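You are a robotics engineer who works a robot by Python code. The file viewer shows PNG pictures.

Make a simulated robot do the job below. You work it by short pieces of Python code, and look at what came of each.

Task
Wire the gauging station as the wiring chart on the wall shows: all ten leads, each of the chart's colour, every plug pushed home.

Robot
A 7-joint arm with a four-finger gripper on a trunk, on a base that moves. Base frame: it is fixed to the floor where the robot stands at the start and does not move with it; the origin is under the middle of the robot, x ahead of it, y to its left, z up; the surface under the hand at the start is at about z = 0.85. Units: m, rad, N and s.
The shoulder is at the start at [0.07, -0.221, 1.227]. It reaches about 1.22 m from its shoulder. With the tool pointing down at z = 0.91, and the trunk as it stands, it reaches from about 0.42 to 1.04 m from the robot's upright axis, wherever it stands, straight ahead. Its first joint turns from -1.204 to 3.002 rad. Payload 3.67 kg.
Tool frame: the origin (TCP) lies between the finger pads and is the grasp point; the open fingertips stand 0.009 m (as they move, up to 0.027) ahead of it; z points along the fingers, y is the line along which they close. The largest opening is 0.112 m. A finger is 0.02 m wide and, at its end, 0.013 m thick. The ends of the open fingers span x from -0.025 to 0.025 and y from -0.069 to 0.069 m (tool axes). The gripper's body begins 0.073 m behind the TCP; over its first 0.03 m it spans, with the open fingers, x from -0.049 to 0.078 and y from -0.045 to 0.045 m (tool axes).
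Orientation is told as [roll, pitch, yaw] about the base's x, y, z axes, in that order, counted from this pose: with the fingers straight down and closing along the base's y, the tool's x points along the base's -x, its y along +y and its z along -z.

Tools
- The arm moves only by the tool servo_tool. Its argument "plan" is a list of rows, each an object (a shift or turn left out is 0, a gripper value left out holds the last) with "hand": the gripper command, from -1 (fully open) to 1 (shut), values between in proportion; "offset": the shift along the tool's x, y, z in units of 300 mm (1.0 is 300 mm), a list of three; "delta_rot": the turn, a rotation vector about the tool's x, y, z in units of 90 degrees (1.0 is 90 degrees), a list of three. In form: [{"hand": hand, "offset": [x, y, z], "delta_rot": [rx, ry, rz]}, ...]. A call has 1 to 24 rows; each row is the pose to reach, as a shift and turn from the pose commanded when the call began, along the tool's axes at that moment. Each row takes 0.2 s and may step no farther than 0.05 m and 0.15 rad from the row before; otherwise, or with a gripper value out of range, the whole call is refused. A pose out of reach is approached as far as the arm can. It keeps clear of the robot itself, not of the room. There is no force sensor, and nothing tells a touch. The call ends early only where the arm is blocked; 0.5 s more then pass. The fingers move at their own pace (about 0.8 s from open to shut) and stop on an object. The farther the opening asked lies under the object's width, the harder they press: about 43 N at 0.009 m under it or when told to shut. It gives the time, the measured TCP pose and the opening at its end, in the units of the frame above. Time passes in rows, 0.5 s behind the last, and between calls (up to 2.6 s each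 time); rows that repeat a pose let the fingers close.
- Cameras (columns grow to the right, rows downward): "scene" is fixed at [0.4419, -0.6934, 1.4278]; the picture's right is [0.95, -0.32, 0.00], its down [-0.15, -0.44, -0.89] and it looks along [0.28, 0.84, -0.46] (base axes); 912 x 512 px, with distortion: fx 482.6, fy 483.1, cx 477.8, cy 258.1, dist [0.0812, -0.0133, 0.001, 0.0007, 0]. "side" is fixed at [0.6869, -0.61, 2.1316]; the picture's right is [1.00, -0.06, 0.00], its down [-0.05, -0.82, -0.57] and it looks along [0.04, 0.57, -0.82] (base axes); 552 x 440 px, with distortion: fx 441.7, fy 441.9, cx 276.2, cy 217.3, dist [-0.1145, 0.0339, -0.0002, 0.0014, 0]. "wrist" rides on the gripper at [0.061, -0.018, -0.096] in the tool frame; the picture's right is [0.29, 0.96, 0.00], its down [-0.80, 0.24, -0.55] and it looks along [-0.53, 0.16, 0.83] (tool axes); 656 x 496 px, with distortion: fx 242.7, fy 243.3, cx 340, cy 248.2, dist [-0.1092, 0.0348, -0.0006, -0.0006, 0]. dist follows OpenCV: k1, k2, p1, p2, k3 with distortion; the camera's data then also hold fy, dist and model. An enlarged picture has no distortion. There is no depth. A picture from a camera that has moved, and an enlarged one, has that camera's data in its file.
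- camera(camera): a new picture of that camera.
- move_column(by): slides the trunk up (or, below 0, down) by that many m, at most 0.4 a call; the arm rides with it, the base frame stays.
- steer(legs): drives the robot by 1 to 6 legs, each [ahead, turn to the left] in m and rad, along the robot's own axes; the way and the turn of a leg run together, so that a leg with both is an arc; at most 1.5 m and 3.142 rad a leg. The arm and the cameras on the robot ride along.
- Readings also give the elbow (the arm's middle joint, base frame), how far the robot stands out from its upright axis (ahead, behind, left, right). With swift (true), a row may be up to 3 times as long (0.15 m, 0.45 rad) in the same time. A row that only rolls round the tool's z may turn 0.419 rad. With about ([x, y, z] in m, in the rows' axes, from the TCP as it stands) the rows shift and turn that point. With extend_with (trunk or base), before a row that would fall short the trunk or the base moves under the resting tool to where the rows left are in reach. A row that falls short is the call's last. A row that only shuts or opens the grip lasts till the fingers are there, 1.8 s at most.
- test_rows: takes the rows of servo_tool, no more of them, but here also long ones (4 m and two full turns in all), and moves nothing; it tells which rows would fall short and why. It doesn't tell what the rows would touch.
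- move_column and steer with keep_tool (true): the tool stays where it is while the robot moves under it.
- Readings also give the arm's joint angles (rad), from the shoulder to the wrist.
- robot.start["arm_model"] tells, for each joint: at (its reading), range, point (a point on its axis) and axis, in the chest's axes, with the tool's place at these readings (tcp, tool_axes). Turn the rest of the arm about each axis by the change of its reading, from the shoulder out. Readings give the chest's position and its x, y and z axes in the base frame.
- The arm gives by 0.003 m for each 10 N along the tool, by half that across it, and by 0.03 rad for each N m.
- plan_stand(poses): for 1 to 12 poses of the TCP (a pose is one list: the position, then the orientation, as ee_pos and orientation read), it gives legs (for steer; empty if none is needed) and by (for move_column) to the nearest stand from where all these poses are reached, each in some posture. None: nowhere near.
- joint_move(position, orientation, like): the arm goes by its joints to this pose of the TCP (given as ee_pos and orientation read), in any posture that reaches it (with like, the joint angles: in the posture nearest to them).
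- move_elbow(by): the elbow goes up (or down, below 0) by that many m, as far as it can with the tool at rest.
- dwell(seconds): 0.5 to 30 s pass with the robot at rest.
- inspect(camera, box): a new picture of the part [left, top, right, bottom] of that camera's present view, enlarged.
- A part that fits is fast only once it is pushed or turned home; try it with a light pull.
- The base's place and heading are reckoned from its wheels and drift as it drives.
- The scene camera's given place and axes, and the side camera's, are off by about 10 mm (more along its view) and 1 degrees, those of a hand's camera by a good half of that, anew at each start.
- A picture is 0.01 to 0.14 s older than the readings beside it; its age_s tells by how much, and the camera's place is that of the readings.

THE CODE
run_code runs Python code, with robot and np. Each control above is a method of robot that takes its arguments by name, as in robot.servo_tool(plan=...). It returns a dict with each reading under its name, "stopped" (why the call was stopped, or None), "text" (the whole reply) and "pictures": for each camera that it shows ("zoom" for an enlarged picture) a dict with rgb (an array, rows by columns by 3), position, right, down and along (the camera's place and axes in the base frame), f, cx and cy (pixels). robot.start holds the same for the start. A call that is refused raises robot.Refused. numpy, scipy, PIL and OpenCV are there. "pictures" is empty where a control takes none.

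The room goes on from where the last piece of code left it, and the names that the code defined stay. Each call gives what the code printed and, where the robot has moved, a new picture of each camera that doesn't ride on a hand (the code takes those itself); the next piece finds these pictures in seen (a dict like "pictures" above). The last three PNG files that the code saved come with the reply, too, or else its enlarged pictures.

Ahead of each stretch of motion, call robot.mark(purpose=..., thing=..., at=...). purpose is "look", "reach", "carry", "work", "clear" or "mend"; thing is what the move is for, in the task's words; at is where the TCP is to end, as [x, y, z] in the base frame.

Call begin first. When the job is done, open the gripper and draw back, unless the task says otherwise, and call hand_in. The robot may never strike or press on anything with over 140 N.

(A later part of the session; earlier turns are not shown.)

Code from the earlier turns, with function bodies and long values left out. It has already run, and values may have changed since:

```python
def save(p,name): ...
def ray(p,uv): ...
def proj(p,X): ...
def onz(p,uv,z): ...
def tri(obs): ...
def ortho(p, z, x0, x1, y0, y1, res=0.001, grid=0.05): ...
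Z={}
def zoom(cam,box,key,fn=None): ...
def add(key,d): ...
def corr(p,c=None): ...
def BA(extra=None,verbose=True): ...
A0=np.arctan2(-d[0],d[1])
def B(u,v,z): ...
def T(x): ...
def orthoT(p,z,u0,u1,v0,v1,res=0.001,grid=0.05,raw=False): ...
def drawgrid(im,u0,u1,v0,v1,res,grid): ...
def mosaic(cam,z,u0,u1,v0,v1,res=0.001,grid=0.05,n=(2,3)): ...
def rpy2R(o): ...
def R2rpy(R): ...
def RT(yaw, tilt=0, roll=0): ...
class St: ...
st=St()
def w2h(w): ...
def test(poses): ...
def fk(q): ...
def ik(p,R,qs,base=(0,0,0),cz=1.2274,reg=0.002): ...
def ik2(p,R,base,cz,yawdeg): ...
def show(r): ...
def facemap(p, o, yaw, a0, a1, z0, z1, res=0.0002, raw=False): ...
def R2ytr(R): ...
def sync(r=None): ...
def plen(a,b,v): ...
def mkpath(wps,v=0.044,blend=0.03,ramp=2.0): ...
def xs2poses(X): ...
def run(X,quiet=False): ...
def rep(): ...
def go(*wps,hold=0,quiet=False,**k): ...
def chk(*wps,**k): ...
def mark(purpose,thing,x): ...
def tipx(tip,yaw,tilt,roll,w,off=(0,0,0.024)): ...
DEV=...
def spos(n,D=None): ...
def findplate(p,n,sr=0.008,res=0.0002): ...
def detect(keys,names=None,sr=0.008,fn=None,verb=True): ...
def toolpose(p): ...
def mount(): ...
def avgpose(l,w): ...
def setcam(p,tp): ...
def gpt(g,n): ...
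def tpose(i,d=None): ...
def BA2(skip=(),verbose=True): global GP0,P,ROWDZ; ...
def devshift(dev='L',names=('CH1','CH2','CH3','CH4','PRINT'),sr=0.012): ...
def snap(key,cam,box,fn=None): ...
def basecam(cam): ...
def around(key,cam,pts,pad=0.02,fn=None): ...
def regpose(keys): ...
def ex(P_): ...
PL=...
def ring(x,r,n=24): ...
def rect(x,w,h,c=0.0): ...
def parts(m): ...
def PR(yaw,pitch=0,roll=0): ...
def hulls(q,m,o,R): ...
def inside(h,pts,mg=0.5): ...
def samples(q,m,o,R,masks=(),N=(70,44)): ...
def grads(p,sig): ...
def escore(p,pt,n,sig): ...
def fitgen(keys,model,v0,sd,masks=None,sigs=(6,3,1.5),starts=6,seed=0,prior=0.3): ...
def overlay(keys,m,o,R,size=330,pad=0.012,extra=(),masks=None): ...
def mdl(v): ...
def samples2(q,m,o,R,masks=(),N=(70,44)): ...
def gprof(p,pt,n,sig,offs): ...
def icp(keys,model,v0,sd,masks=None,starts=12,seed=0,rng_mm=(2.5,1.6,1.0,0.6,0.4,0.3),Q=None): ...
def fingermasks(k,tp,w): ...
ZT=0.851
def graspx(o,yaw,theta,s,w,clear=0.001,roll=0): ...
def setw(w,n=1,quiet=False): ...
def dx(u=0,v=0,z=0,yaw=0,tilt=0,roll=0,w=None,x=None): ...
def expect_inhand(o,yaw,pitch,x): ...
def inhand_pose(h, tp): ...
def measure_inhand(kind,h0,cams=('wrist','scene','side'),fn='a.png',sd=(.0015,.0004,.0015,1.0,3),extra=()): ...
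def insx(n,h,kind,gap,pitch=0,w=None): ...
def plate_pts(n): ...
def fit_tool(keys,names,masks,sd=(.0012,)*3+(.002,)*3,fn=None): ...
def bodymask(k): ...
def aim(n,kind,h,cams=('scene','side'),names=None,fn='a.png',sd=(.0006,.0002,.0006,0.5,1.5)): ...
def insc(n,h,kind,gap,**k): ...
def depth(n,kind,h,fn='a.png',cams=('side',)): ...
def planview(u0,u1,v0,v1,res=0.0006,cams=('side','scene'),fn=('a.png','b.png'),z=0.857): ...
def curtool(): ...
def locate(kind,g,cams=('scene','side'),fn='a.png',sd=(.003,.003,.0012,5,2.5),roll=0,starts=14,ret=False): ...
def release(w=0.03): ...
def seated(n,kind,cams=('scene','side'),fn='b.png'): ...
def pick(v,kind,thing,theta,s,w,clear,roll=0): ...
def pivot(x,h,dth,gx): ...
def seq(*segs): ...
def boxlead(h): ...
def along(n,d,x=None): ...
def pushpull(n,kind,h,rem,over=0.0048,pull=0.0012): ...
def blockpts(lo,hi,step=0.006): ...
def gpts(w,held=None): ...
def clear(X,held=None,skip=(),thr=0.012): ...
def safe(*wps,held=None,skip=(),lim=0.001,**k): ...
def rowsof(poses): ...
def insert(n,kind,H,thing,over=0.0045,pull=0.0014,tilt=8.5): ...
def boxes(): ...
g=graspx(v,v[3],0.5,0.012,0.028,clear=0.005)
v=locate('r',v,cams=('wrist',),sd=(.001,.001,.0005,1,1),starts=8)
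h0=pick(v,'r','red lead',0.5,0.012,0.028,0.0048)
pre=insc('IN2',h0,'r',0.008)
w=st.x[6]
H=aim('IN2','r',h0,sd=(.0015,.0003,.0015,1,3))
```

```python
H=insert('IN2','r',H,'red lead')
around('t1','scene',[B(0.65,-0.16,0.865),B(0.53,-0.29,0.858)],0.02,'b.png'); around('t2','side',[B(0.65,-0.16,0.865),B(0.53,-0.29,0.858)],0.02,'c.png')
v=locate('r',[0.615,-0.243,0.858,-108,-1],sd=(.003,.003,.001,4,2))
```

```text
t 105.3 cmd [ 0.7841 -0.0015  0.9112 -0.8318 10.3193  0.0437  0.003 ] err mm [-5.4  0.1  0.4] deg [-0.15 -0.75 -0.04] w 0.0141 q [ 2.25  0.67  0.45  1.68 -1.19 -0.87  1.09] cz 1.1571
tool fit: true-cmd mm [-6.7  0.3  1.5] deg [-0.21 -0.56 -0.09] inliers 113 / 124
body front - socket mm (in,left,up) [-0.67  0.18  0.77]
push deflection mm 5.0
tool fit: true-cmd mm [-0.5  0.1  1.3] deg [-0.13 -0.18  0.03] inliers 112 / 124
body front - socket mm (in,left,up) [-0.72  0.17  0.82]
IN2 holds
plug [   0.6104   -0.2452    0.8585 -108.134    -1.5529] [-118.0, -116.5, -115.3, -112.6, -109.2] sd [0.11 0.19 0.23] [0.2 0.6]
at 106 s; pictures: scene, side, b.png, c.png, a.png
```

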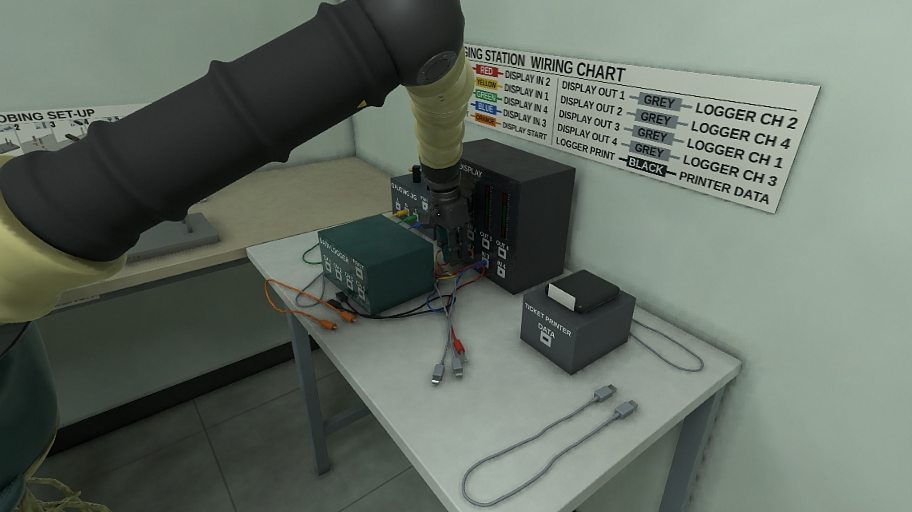

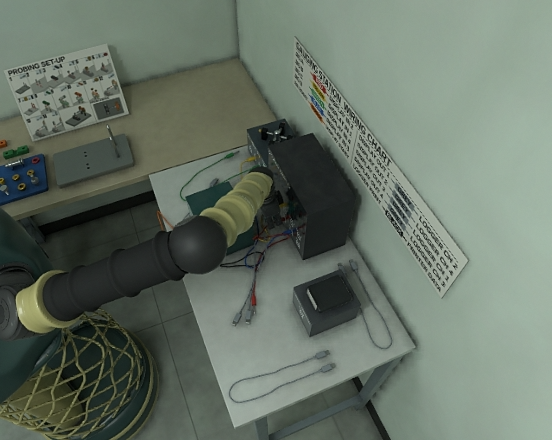

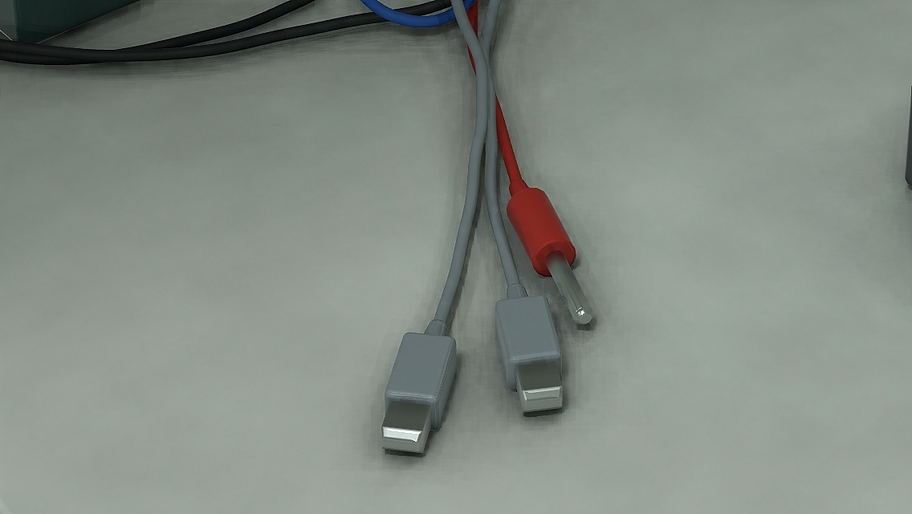

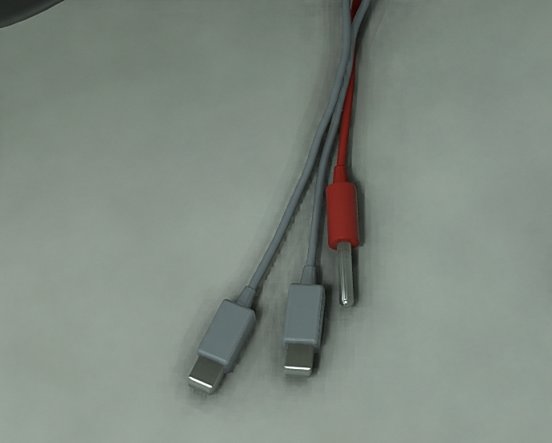

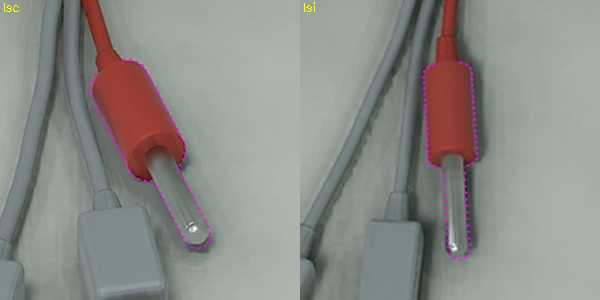

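```python
g=graspx(v,v[3],-2,0.007,0.026,clear=0.0042)
mark('clear','red lead',dx(z=0.04,u=-0.015)); release(0.026)
mark('reach','red lead',g)
safe(dx(z=0.05,u=-0.018),np.r_[0.725,-0.11,0.985,-40,4,0,0.026],dx(x=g,z=0.07,yaw=8),dx(x=g,z=0.032),skip=('IN2',))
v=locate('r',v,cams=('wrist',),sd=(.001,.001,.0005,1,1),starts=8); print(st.off,st.last['elbow'])
seated('IN2','r'); snap('t','wrist',[250,150,420,300],'c.png');
```

```text
clear {'box/D': (11.1, 0)} | every row is in reach
t 110.6 cmd [   0.6201   -0.2156    0.9149 -108.134    -2.        0.        0.026 ] err mm [-1.4 -0.3 -2.3] deg [-0.23  0.05  0.06] w 0.0257 q [ 2.74  0.73 -0.2   2.07 -0.95 -0.66  2.62] cz 1.1578
plug [   0.6124   -0.2456    0.8585 -109.1624   -1.486 ] [-56.3, -56.3, -56.3, -56.2, -56.2] sd [0.09 0.29 0.44] [0.3 0.9]
[-0.0011 -0.0003 -0.0007] [0.4764, -0.2767, 1.4921]
IN2 seated mm [-0.52 -0.17 -0.11] [-0.7 -0.5] [-49.9, -49.9] sd 0.18
at 111 s; pictures: scene, side, a.png, b.png, c.png
```

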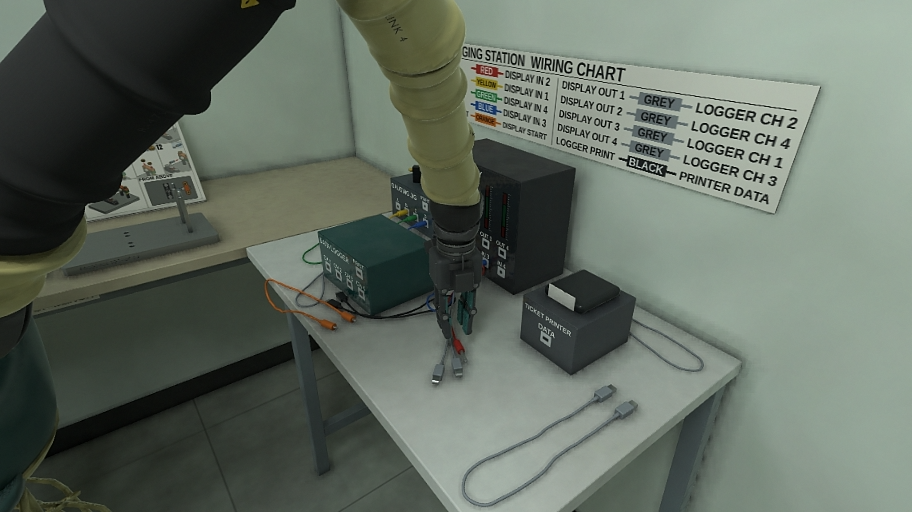

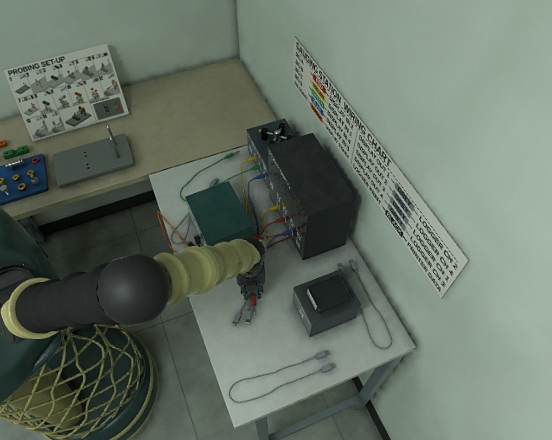

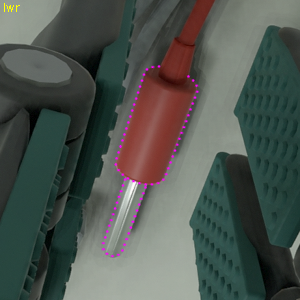

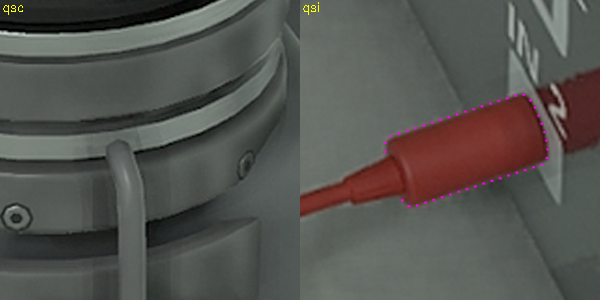

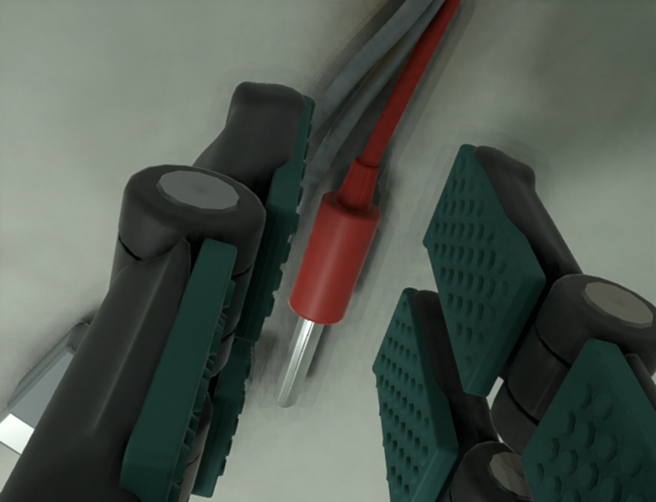

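```python
h0=pick(v,'r','red lead',-2,0.007,0.026,0.0042)
st.off=np.array([-0.001,0.0,0.001]); st.doff=np.zeros(3)
pre=insc('JA',h0,'r',0.009); mark('carry','red lead',pre); w=st.x[6]
safe(dx(z=0.04,u=0.015,yaw=8),np.r_[0.72,-0.17,1.0,-55,0,0,w],np.r_[0.745,-0.05,1.05,-15,0,0,w],np.r_[0.745,0.12,1.03,0,0,0,w],held=('r',h0))
zoom('scene',[380,170,560,400],'t','a.png'); zoom('side',[190,150,330,340],'t','b.png')
```

```text
t 111.8 cmd [   0.6236   -0.216     0.8836 -109.1624   -2.        0.        0.026 ] err mm [-2.3 -0.6 -1.2] deg [ 0.07 -0.06 -0.23] w 0.0257 q [ 2.66  0.7  -0.2   2.05 -0.92 -0.58  2.6 ] cz 1.158
closed on 0.0138
clear {} | every row is in reach
t 116.6 cmd [0.745 0.12  1.03  0.    0.    0.    0.003] err mm [-0.7 -2.  -0.6] deg [-0.13 -0.34  0.06] w 0.0138 q [ 2.29  0.52  0.59  1.55 -0.87 -1.12  0.99] cz 1.1575
at 117 s; pictures: scene, side, a.png, b.png
```

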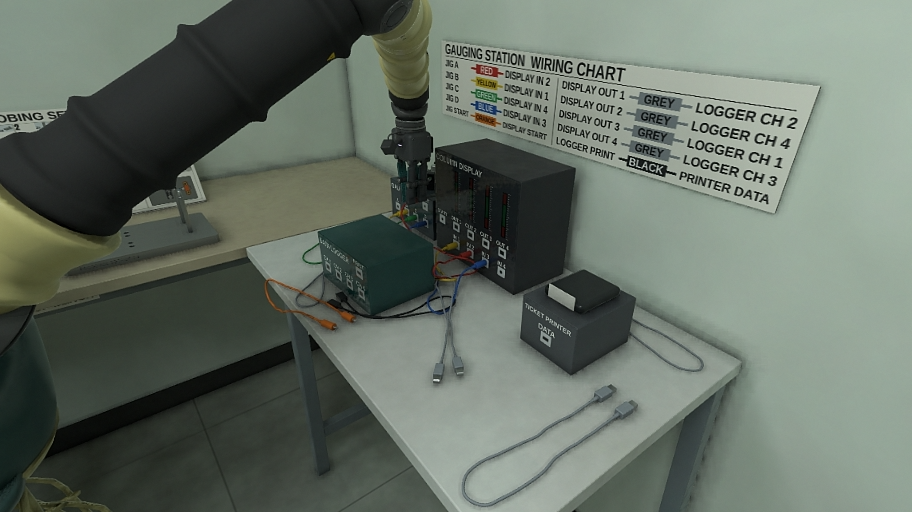

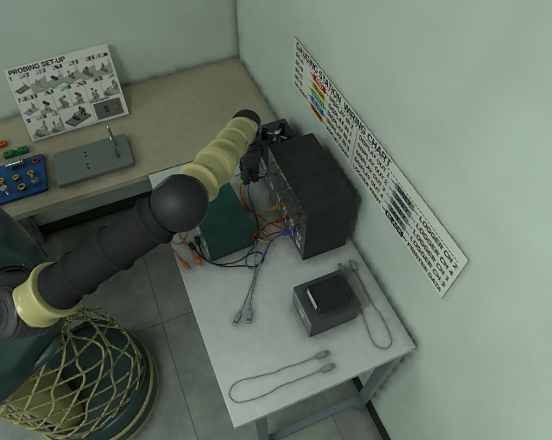

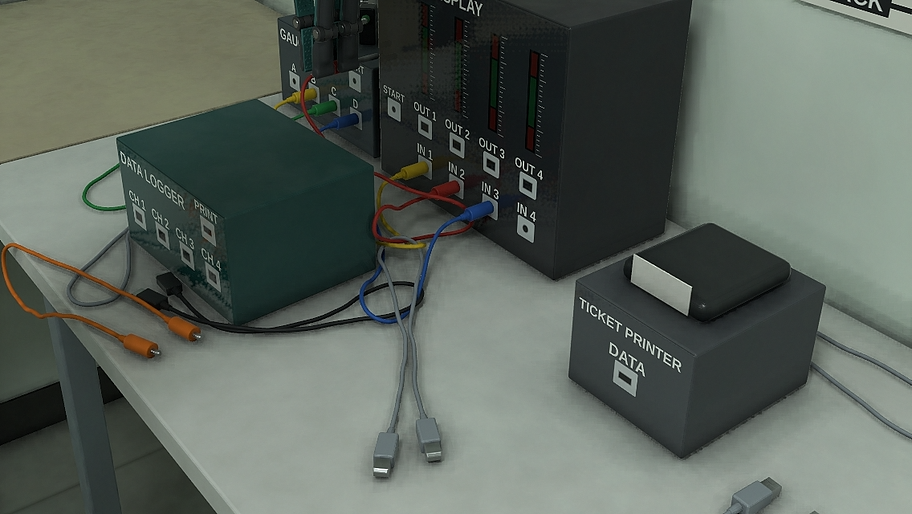

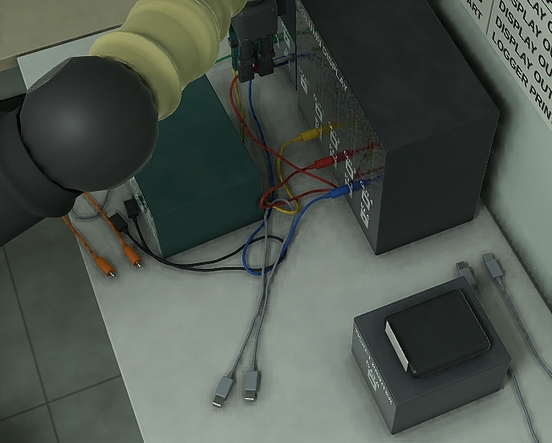

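```python
safe(dx(x=pre,u=-0.008,v=-0.02,z=0.055),pre,held=('r',h0),v=0.035)
H=aim('JA','r',h0,sd=(.0015,.0003,.0015,1,3)); zoom('side',[200,130,310,270],'t','b.png')
```

```text
clear {'plug/J': (8.0, 9)} | every row is in reach
t 119.2 cmd [ 0.7639  0.3511  0.9156 -0.4394 -0.514   0.      0.003 ] err mm [-0.7  0.5 -1.5] deg [-0.2 -0.   0. ] w 0.0138 q [ 1.94  0.15  0.71  1.08 -0.79 -1.14  1.03] cz 1.155
tool fit: true-cmd mm [ 0.1 -0.  -0.1] deg [-0.13  0.   -0.08] inliers 74 / 88
in hand [-31.8   0.1  24.4] [ 0.2 -0.4] was [-31.9   0.   23.2] [ 0.  -0.5] [-63.4, -63.3, -63.2] | tip-socket mm (in,left,up) [-8.   0.  -2.3] axis deg (left,up) [ 0.1 -0.1]
at 119 s; pictures: scene, side, a.png, b.png
```

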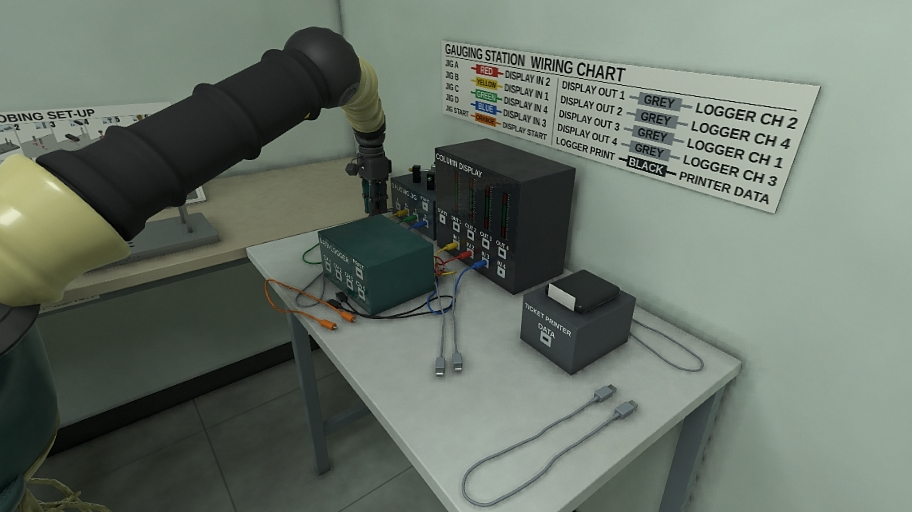

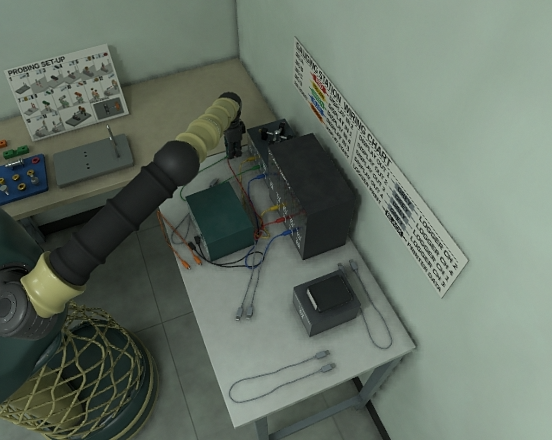

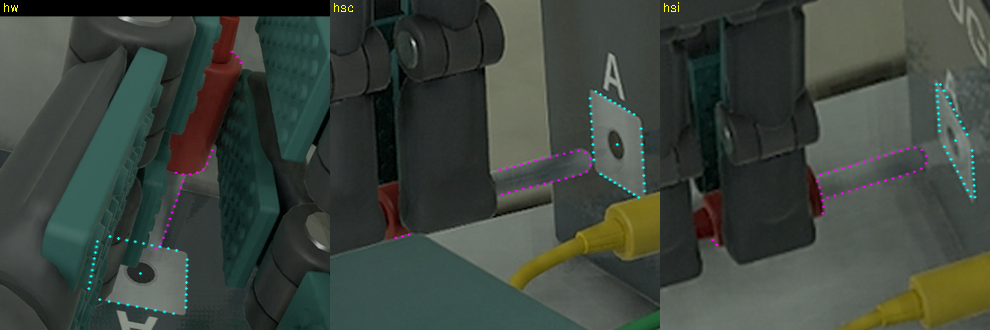

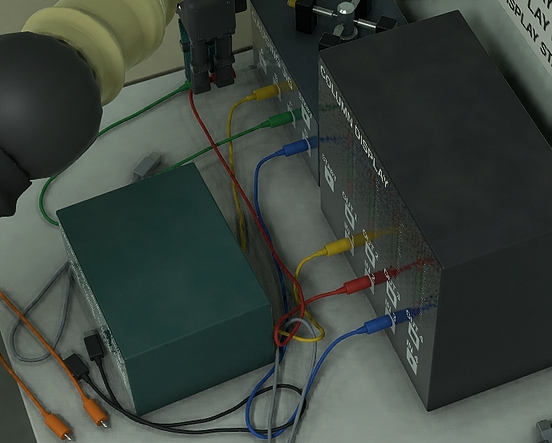

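```python
H=insert('JA','r',H,'red lead')
snap('t','wrist',[150,0,656,380],'b.png')
v=locate('r',[0.769,0.387,0.858,8,0],cams=('wrist','side'),sd=(.004,.004,.0008,5,1.5))
```

```text
t 120.9 cmd [ 0.8064  0.3508  0.9177 -0.5128 -0.4181  0.0804  0.003 ] err mm [-3.6  0.5 -1. ] deg [ 0.16 -0.84 -0.14] w 0.0138 q [ 1.88  0.13  0.72  0.92 -0.76 -1.21  0.93] cz 1.155
tool fit: true-cmd mm [-4.4  0.   0.4] deg [ 0.06 -0.44 -0.07] inliers 69 / 96
body front - socket mm (in,left,up) [-0.24  0.12  0.18]
push deflection mm 4.5
tool fit: true-cmd mm [ 1.4 -0.1  0.1] deg [ 0.13 -0.13  0.08] inliers 68 / 95
body front - socket mm (in,left,up) [-0.25  0.11  0.09]
JA holds
plug [ 0.7709  0.3878  0.8574  9.7375 -1.061 ] [-106.9, -103.8, -103.7, -102.3, -101.9] sd [0.11 0.15 0.26] [0.4 0.7]
at 122 s; pictures: scene, side, b.png, a.png
```

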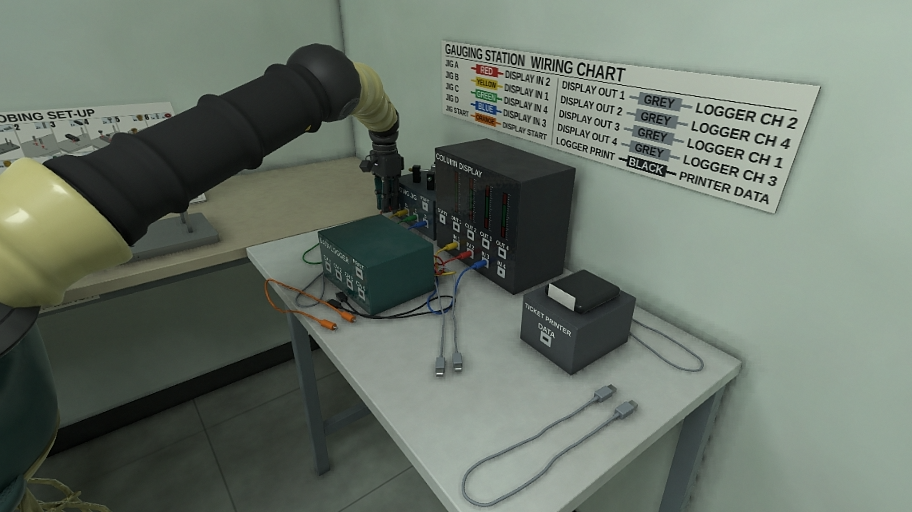

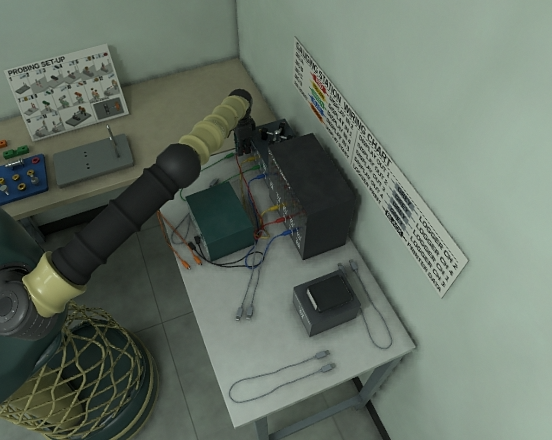

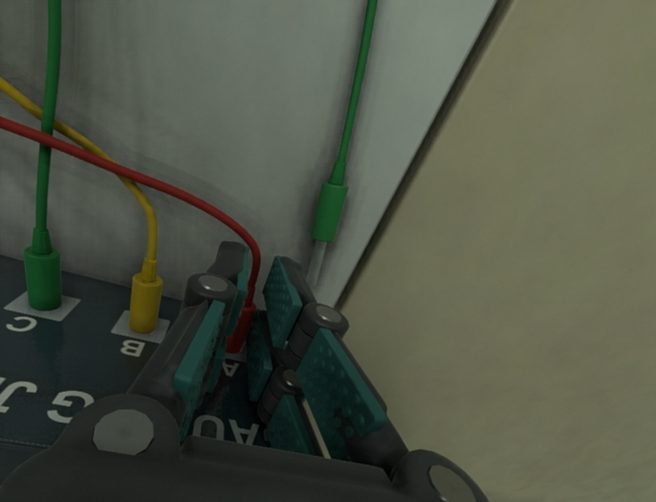

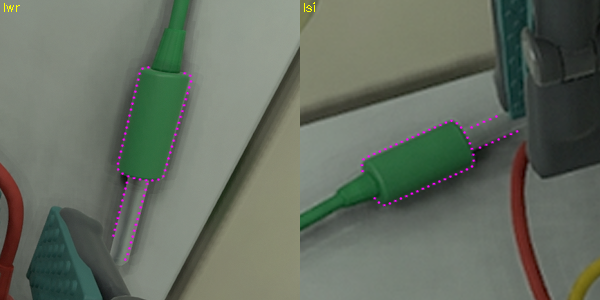

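```python
g=graspx(v,v[3],1,0.010,0.028)
mark('clear','red lead',dx(z=0.03)); release(0.026)
mark('reach','green lead',g)
safe(dx(z=0.03,u=-0.015),dx(x=g,z=0.062),dx(x=g,z=0.045),skip=('JA',),v=0.03,blend=0.015)
v=locate('r',v,cams=('wrist','side'),sd=(.001,.001,.0005,2,1),starts=8,fn='b.png'); print(st.off)
h0=pick(v,'r','green lead',1,0.010,0.028,0.001)
st.off=np.array([-0.0012,0.0003,0.0]); st.doff=np.zeros(3)
pre=insc('IN4',h0,'r',0.009); mark('carry','green lead',pre); w=st.x[6]
safe(dx(z=0.08,u=0.004),np.r_[0.745,0.3,0.99,0,2,0,w],np.r_[0.742,-0.06,0.985,0,2,0,w],dx(x=pre,u=-0.003,z=0.045),pre,held=('r',h0),blend=0.025)
H=aim('IN4','r',h0,sd=(.0015,.0003,.0015,1,3)); print(boxlead(H)); zoom('side',[180,130,320,290],'t','c.png')
```

```text
clear {'fing/J': (7.1, 0)} | every row is in reach
t 124.0 cmd [0.736  0.3818 0.9242 9.7375 1.     0.     0.028 ] err mm [-1.   0.4  0.1] deg [-0.01 -0.14 -0.11] w 0.0283 q [ 1.96  0.11  0.73  1.12 -0.82 -1.12  0.92] cz 1.1573
plug [ 0.7709  0.3884  0.8575 10.8897 -1.0379] [-96.7, -96.7, -96.6, -96.6, -96.6] sd [0.14 0.11 0.17] [0.3 0.5]
[-0.0002  0.     -0.0002]
t 125.3 cmd [ 0.7363  0.3817  0.8795 10.8897  1.      0.      0.028 ] err mm [-1.   0.8 -2. ] deg [-0.13 -0.08 -0.11] w 0.0283 q [ 1.91  0.11  0.72  1.11 -0.85 -1.08  0.92] cz 1.1575
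closed on 0.014
clear {'plug/D': (7.8, 16)} | every row is in reach
t 130.2 cmd [ 0.7464 -0.1137  0.9142 -0.4504  2.0379  0.      0.003 ] err mm [-0.6  1.3  1. ] deg [-0.08 -0.2   0.  ] w 0.014 q [ 2.38  0.83  0.33  1.75 -1.11 -0.96  0.89] cz 1.1567
tool fit: true-cmd mm [-1.   0.7  0.3] deg [-0.03 -0.14  0.02] inliers 32 / 39
in hand [-35.    0.1  21.7] [0.5 1. ] was [-35.    0.   22.4] [0. 2.] [-37.6, -37.2, -37.0] | tip-socket mm (in,left,up) [-8.9  0.6  1.4] axis deg (left,up) [0.4 0.9]
0.012211668240522753
at 130 s; pictures: scene, side, b.png, a.png, c.png
```

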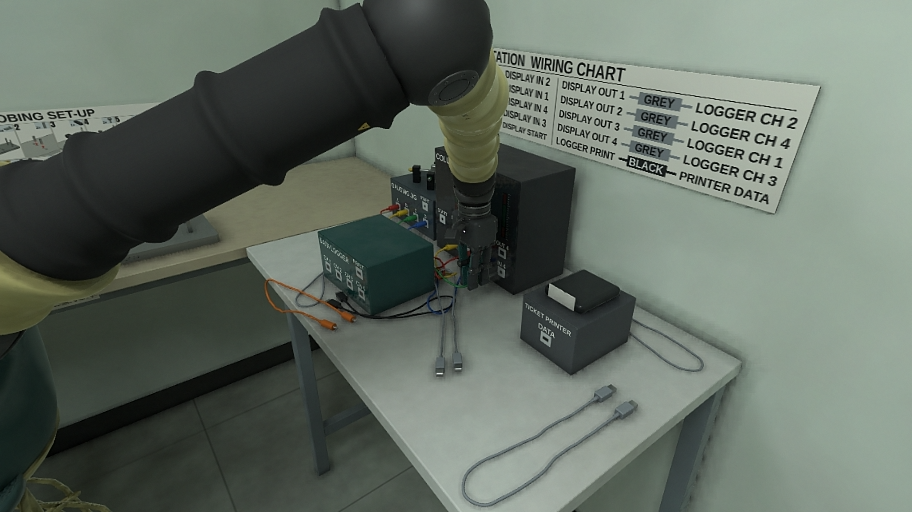

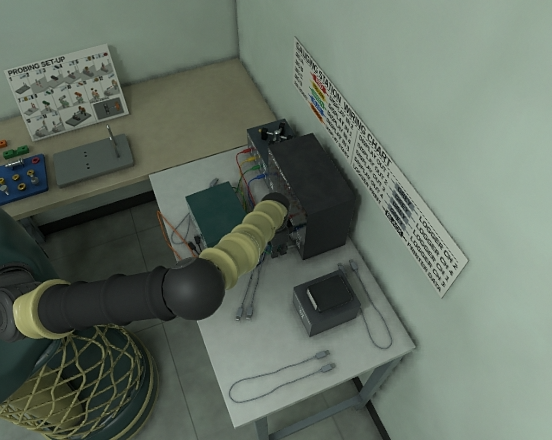

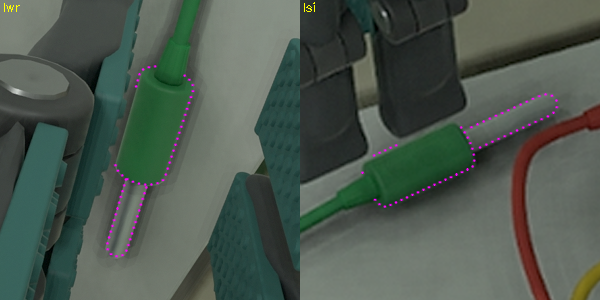

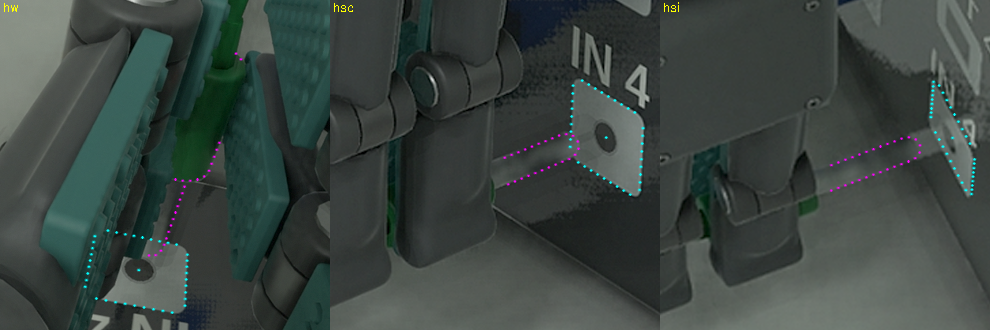

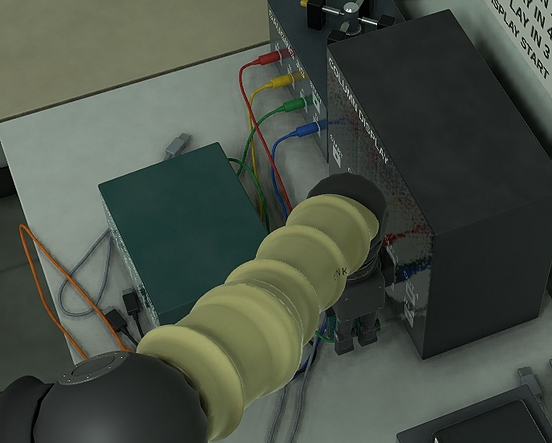

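```python
H=insert('IN4','r',H,'green lead',tilt=9.5)
around('t1','scene',[B(0.44,-0.05,0.858),B(0.53,0.10,0.858)],0.02,'b.png'); around('t2','side',[B(0.44,-0.05,0.858),B(0.53,0.10,0.858)],0.02,'c.png')
seated('IN4','r',cams=('wrist','scene','side'),fn='a.png');
```

```text
t 134.0 cmd [ 0.7871 -0.1142  0.9111 -0.8972  9.6448 -0.0239  0.003 ] err mm [-4.2  1.6 -0.1] deg [ 0.12 -0.59 -0.09] w 0.014 q [ 2.36  0.81  0.31  1.72 -1.2  -0.86  0.95] cz 1.1556
tool fit: true-cmd mm [-4.9  0.8  0.4] deg [-0.02 -0.5  -0.03] inliers 127 / 144
body front - socket mm (in,left,up) [ 0.46  0.12 -0.14]
push deflection mm 3.9
tool fit: true-cmd mm [0.1 0.7 0.2] deg [-0.07 -0.11 -0.05] inliers 127 / 144
body front - socket mm (in,left,up) [ 0.25  0.01 -0.09]
IN4 holds
IN4 seated mm [-0.56  0.07  0.09] [ 0.  -0.1] [-19.0, -19.0] sd 0.2
at 135 s; pictures: scene, side, b.png, c.png, a.png
```

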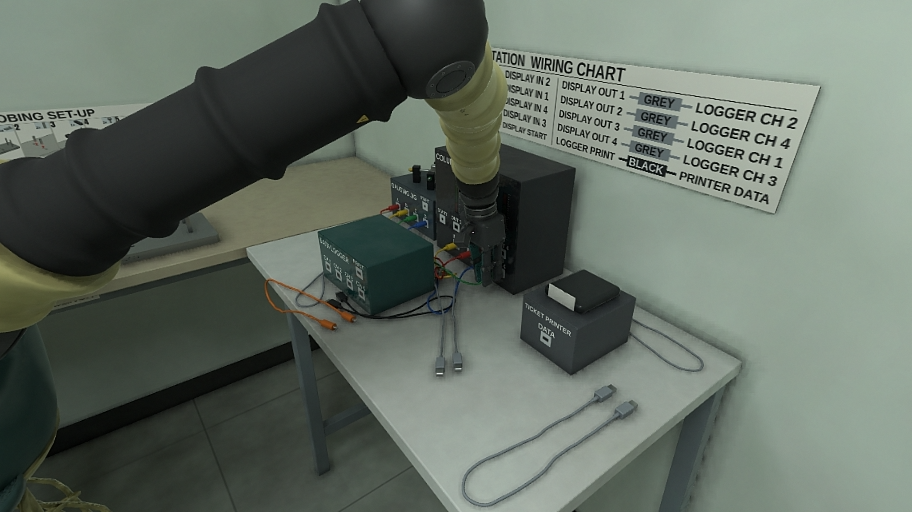

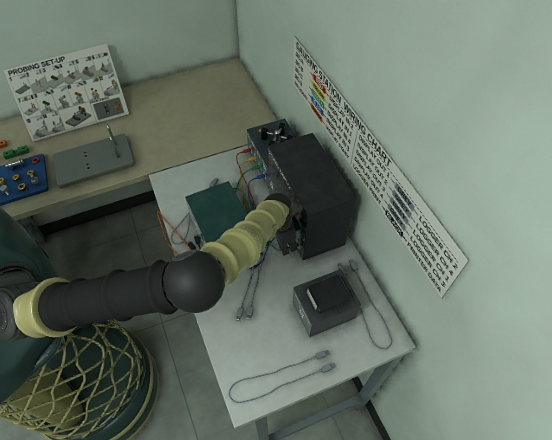

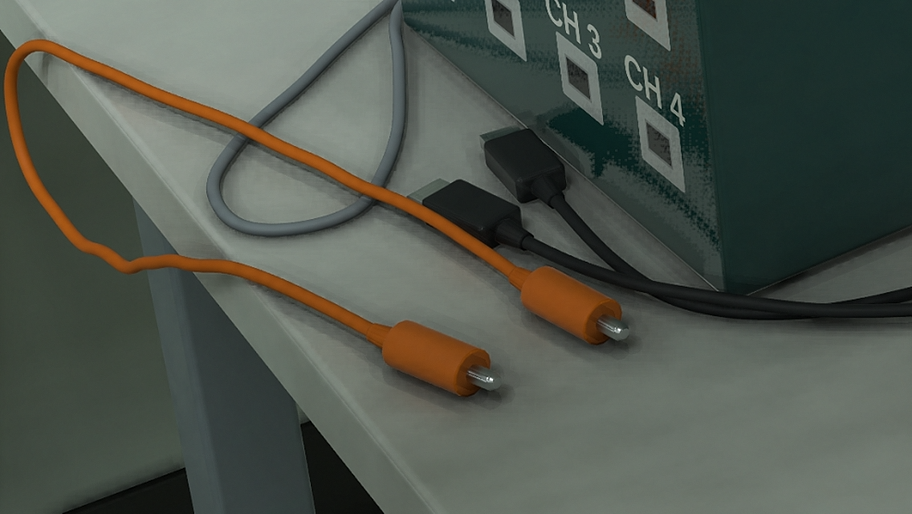

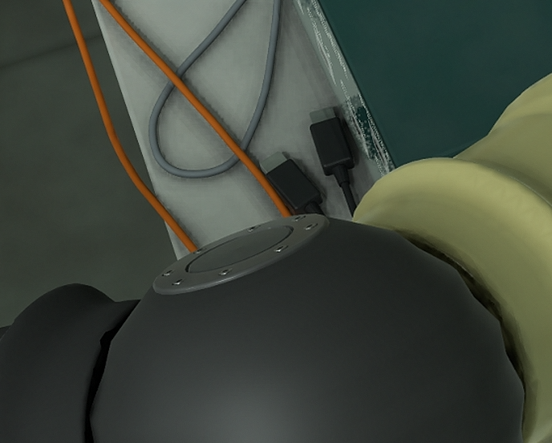

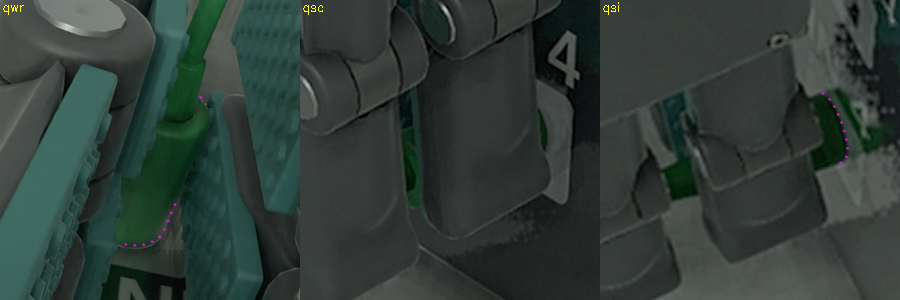

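```python
def locdim(kind,g,dims,dsd,cams,fn='a.png',sd=(.003,.003,.0008,5,1.5)):
    m0=PL[kind]; f=lambda v:(dict(m0,**dict(zip(dims,v[5:]))),B(*v[:3]),PR(v[3],v[4])); g=np.r_[g,[m0[d] for d in dims]]; m,o,R=f(g); keys=[]
    for c in cams: around('l'+c[:2],c,[o-0.036*R[:,0],o+m['Lp']*R[:,0]],0.018); keys.append('l'+c[:2])
    tp=curtool(); MK={k:fingermasks(k,tp,st.last['width'])+(bodymask(k) if Z[k]['cam']=='wrist' else []) for k in keys}
    v,sc,s=icp(keys,f,g,np.r_[sd,dsd],MK,starts=14,rng_mm=(3.5,2.5,1.6,1.0,0.6,0.4,0.3)); print('plug',v[:5],dict(zip(dims,np.round(v[5:]*1e3,2))),sc,np.round(s[5:]*1e3,2))
    st.off=T(tp[0]-st.p); im=overlay(keys,*f(v),masks=MK,size=300)
    if fn: save(im,fn)
    return v,im
v1,i1=locdim('o',[0.499,-0.036,0.859,-77,0],['R','Lb','r','Lp'],[.0006,.002,.0005,.002],('scene',),None,sd=(.003,.003,.0003,5,1))
v2,i2=locdim('o',[0.461,-0.036,0.859,-72,0],['R','Lb','r','Lp'],[.0006,.002,.0005,.002],('scene',),None,sd=(.003,.003,.0003,5,1))
save(np.hstack([i1,i2]),'a.png')
save(orthoT(Z['t1'],0.856,0.42,0.56,-0.09,0.11,0.00025,0.02),'b.png')
print(T(DEV['L']['o']),np.degrees(DEV['L']['yaw']-A0))
```

```text
plug [  0.5002  -0.0371   0.859  -78.0403   0.2946] {'R': 6.92, 'Lb': 28.66, 'r': 2.43, 'Lp': 9.62} [-50.8, -45.8, -44.8, -43.4, -42.1] [0.14 0.65 0.31 0.63]
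plug [  0.4606  -0.0376   0.859  -71.1151   0.3275] {'R': 6.9, 'Lb': 28.71, 'r': 2.33, 'Lp': 9.63} [-50.9, -50.5, -50.5, -49.2, -45.1] [0.15 0.61 0.29 0.61]
[ 0.5344 -0.0109  0.8926] 2.573908739958633
at 135 s; pictures: a.png, b.png
```

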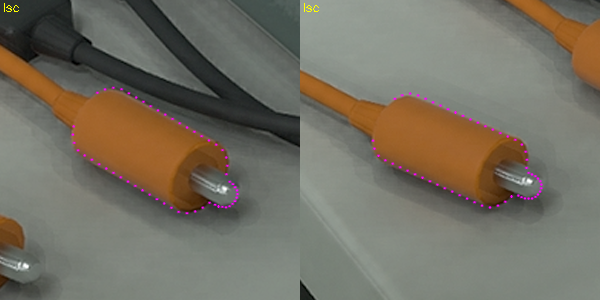

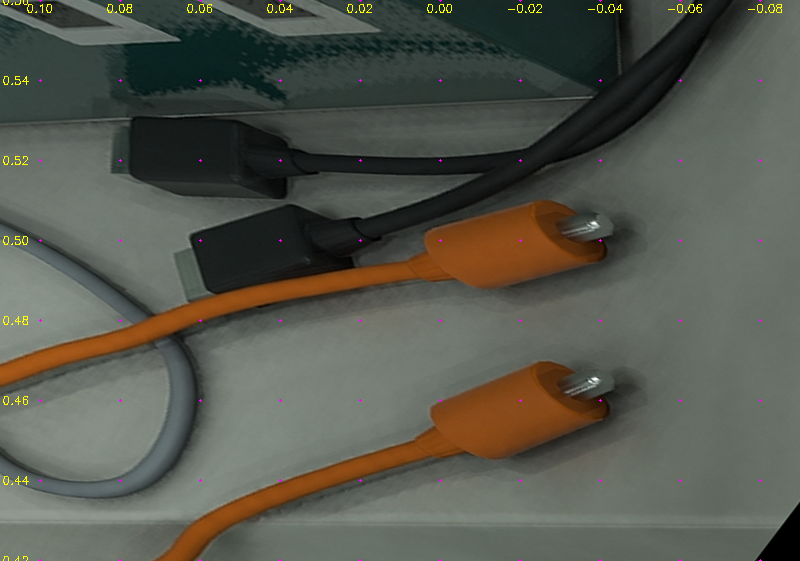

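```python
PL['o'].update(R=0.007,Lb=0.028,r=0.0025,Lp=0.0098)
zoom('scene',[340,270,492,356],'t1','a.png')
snap('t2','wrist',[250,0,560,220],'b.png')
save(orthoT(Z['t2'],0.856,0.48,0.74,-0.2,0.05,0.0004,0.02),'c.png')
```

```text
at 135 s; pictures: a.png, b.png, c.png
```

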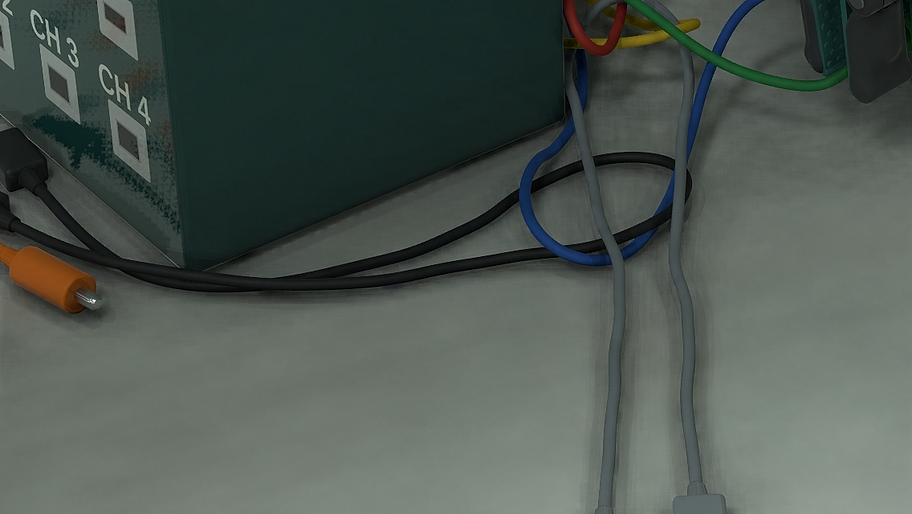

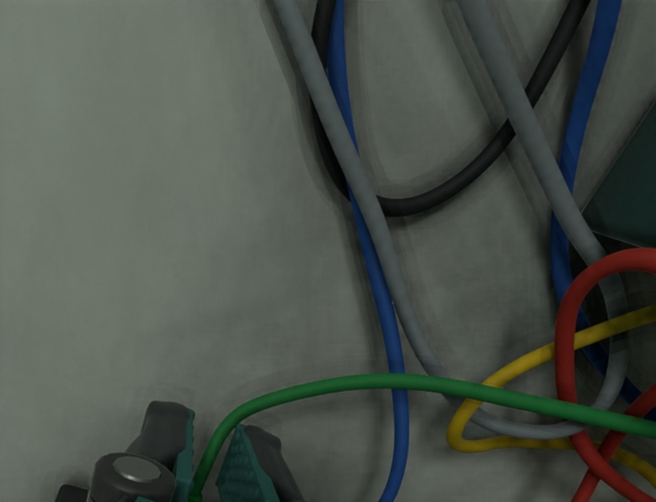

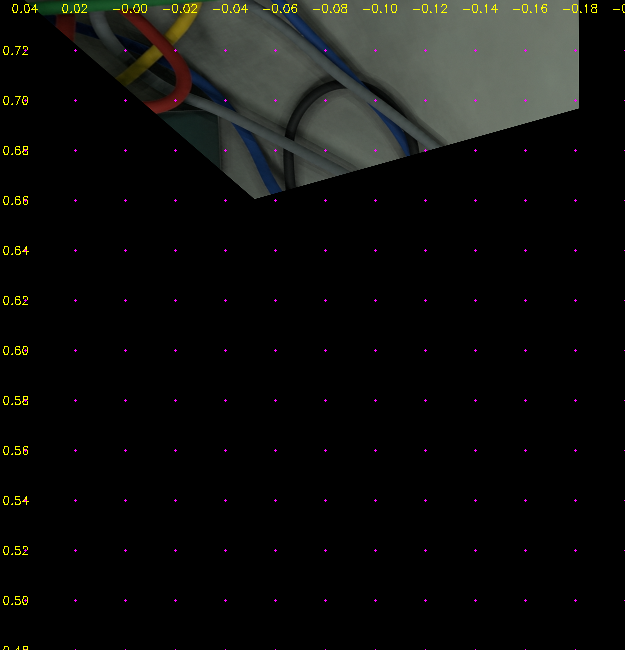

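```python
def graspx(o,yaw,theta,s,w,clear=0.001,roll=0):
    th=np.radians(theta); f=np.array([np.cos(np.radians(yaw)),np.sin(np.radians(yaw)),0])
    x=np.array(o[:3],float)-(s+0.025*np.cos(th)+0.025*np.sin(th))*f; x[2]=ZT+clear+0.0268*np.cos(th)+0.025*abs(np.sin(th))
    x+=np.array([-f[1],f[0],0])*(-(x[2]-o[2])*np.tan(np.radians(roll)))
    return np.r_[x,yaw,theta,roll,w]
v=np.array([0.5011,-0.0358,0.858,-78,0])
g=graspx(v,v[3],-6,0.008,0.021,clear=0.0025,roll=5); print(g,expect_inhand(v[:3],v[3],v[4],g),RT(*g[3:6]).T@(B(*v[:3])-B(*g[:3])))
mark('clear','green lead',dx(z=0.04,u=-0.015)); release(0.026)
mark('reach','orange lead',g)
safe(dx(z=0.045,u=-0.018),np.r_[0.66,-0.13,0.99,-25,3,2,0.021],np.r_[0.50,-0.09,0.98,-70,-4,5,0.021],dx(x=g,z=0.06,u=-0.005,v=-0.005),dx(x=g,z=0.024,u=-0.002),skip=('IN4',),blend=0.025)
vv,im=locdim('o',v,['R','Lb','r','Lp'],[.0001,.0003,.0003,.0006],('wrist',),sd=(.0015,.0015,.0002,2,0.5)); print(st.off,st.last['elbow'])
snap('t','wrist',[230,130,430,300],'b.png'); seated('IN4','r',fn='c.png');
```

```text
[  0.4927  -0.0067   0.8828 -78.      -6.       5.       0.021 ] [-0.0327  0.      0.0216  0.     -6.    ] [-0.0327  0.      0.0216]
clear {'box/D': (5.2, 0), 'fing/D': (10.2, 0), 'fing/L': (6.2, 14)} | every row is in reach
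t 139.2 cmd [  0.4907  -0.0067   0.9068 -78.      -6.       5.       0.021 ] err mm [ 1.5  2.5 -1.3] deg [ 0.03  0.14 -0.21] w 0.0211 q [ 2.6   0.39  0.07  2.34 -1.08 -0.32  2.68] cz 1.1542
plug [  0.5008  -0.036    0.858  -77.0977   0.0014] {'R': 6.99, 'Lb': 27.99, 'r': 2.53, 'Lp': 9.74} [-28.3, -28.1, -27.7, -26.8, -26.7] [0.09 0.25 0.23 0.44]
[ 0.0005  0.0008 -0.0005] [0.4371, -0.0982, 1.554]
IN4 seated mm [-0.33 -0.15  0.01] [-0.4 -0. ] [-95.7, -95.7] sd 0.15
at 139 s; pictures: scene, side, a.png, b.png, c.png
```

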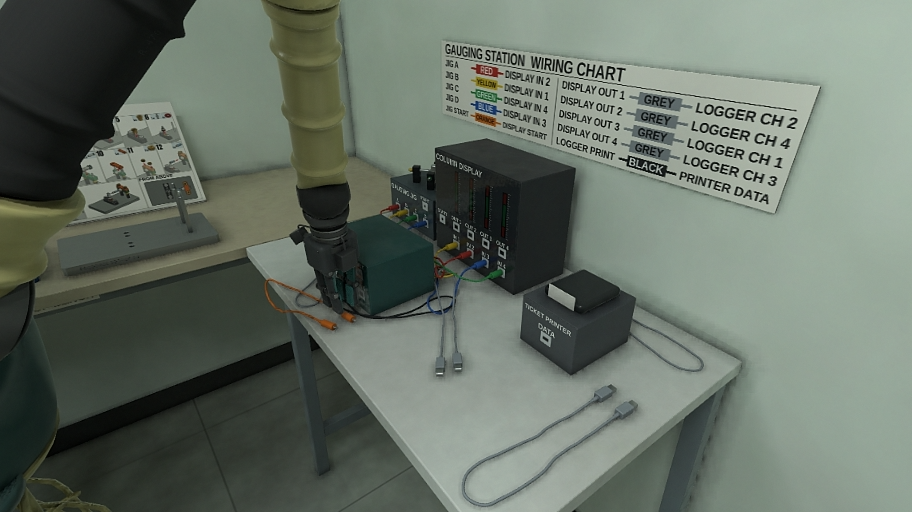

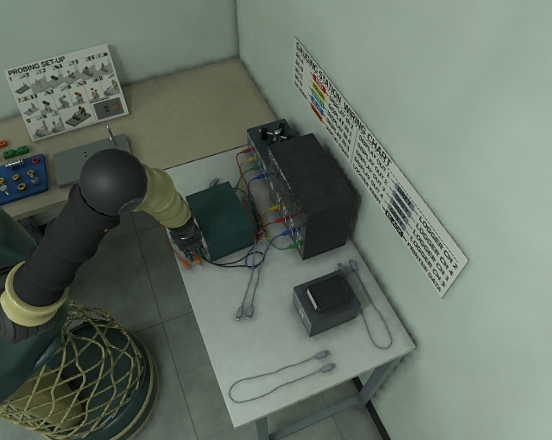

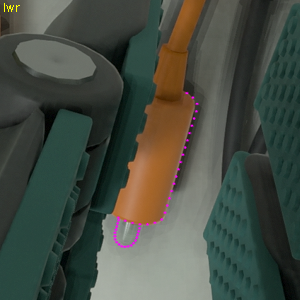

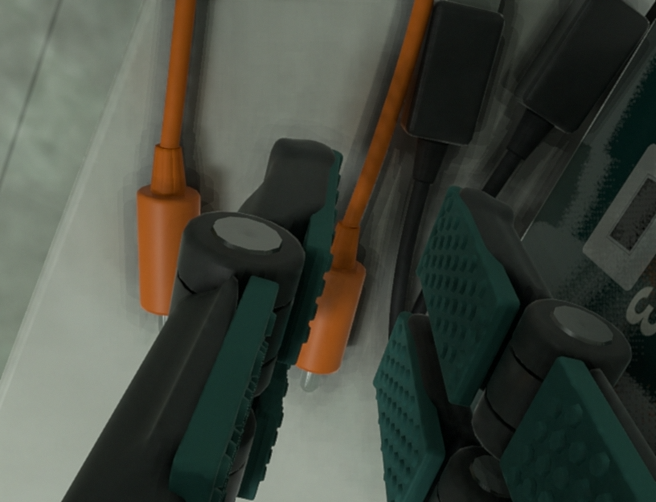

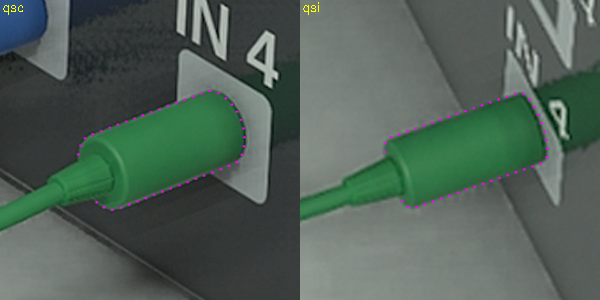

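```python
v=vv[:5].copy(); v[0]-=0.0006
h0=pick(v,'o','orange lead',-6,0.008,0.021,0.0025,roll=5); w=st.x[6]
mark('carry','orange lead',[0.785,0.207,0.96])
safe(dx(z=0.05,u=-0.004),np.r_[0.485,0.03,1.02,-55,-6,2,w],held=('o',h0),v=0.035,lim=0)
H=measure_inhand('o',h0,sd=(.0015,.0003,.0015,0.7,2))
```

```text
t 140.1 cmd [  0.4908  -0.0078   0.8833 -77.0977  -6.       5.       0.021 ] err mm [ 1.6  0.2 -0.2] deg [-0.01  0.02 -0.33] w 0.0211 q [ 2.56  0.32  0.03  2.34 -1.04 -0.22  2.63] cz 1.1569
closed on 0.0141
clear {'body/L': (0.6, 0), 'fing/L': (6.0, 0)} | every row is in reach
t 142.6 cmd [  0.485   0.03    1.02  -55.     -6.      2.      0.003] err mm [-1.6  0.3 -0.2] deg [ 0.04 -0.25  0.11] w 0.0141 q [ 2.72  0.6   0.32  2.27 -0.87 -0.76  2.17] cz 1.1565
in hand [-31.1  -0.1  21.2] [-0.  -5.7] expected [-32.7   0.   21.6] [ 0. -6.] [-56.7, -56.6, -56.6, -56.6, -56.6] sd [0.14 0.12 0.16] [0.4 1. ]
at 143 s; pictures: scene, side, a.png
```

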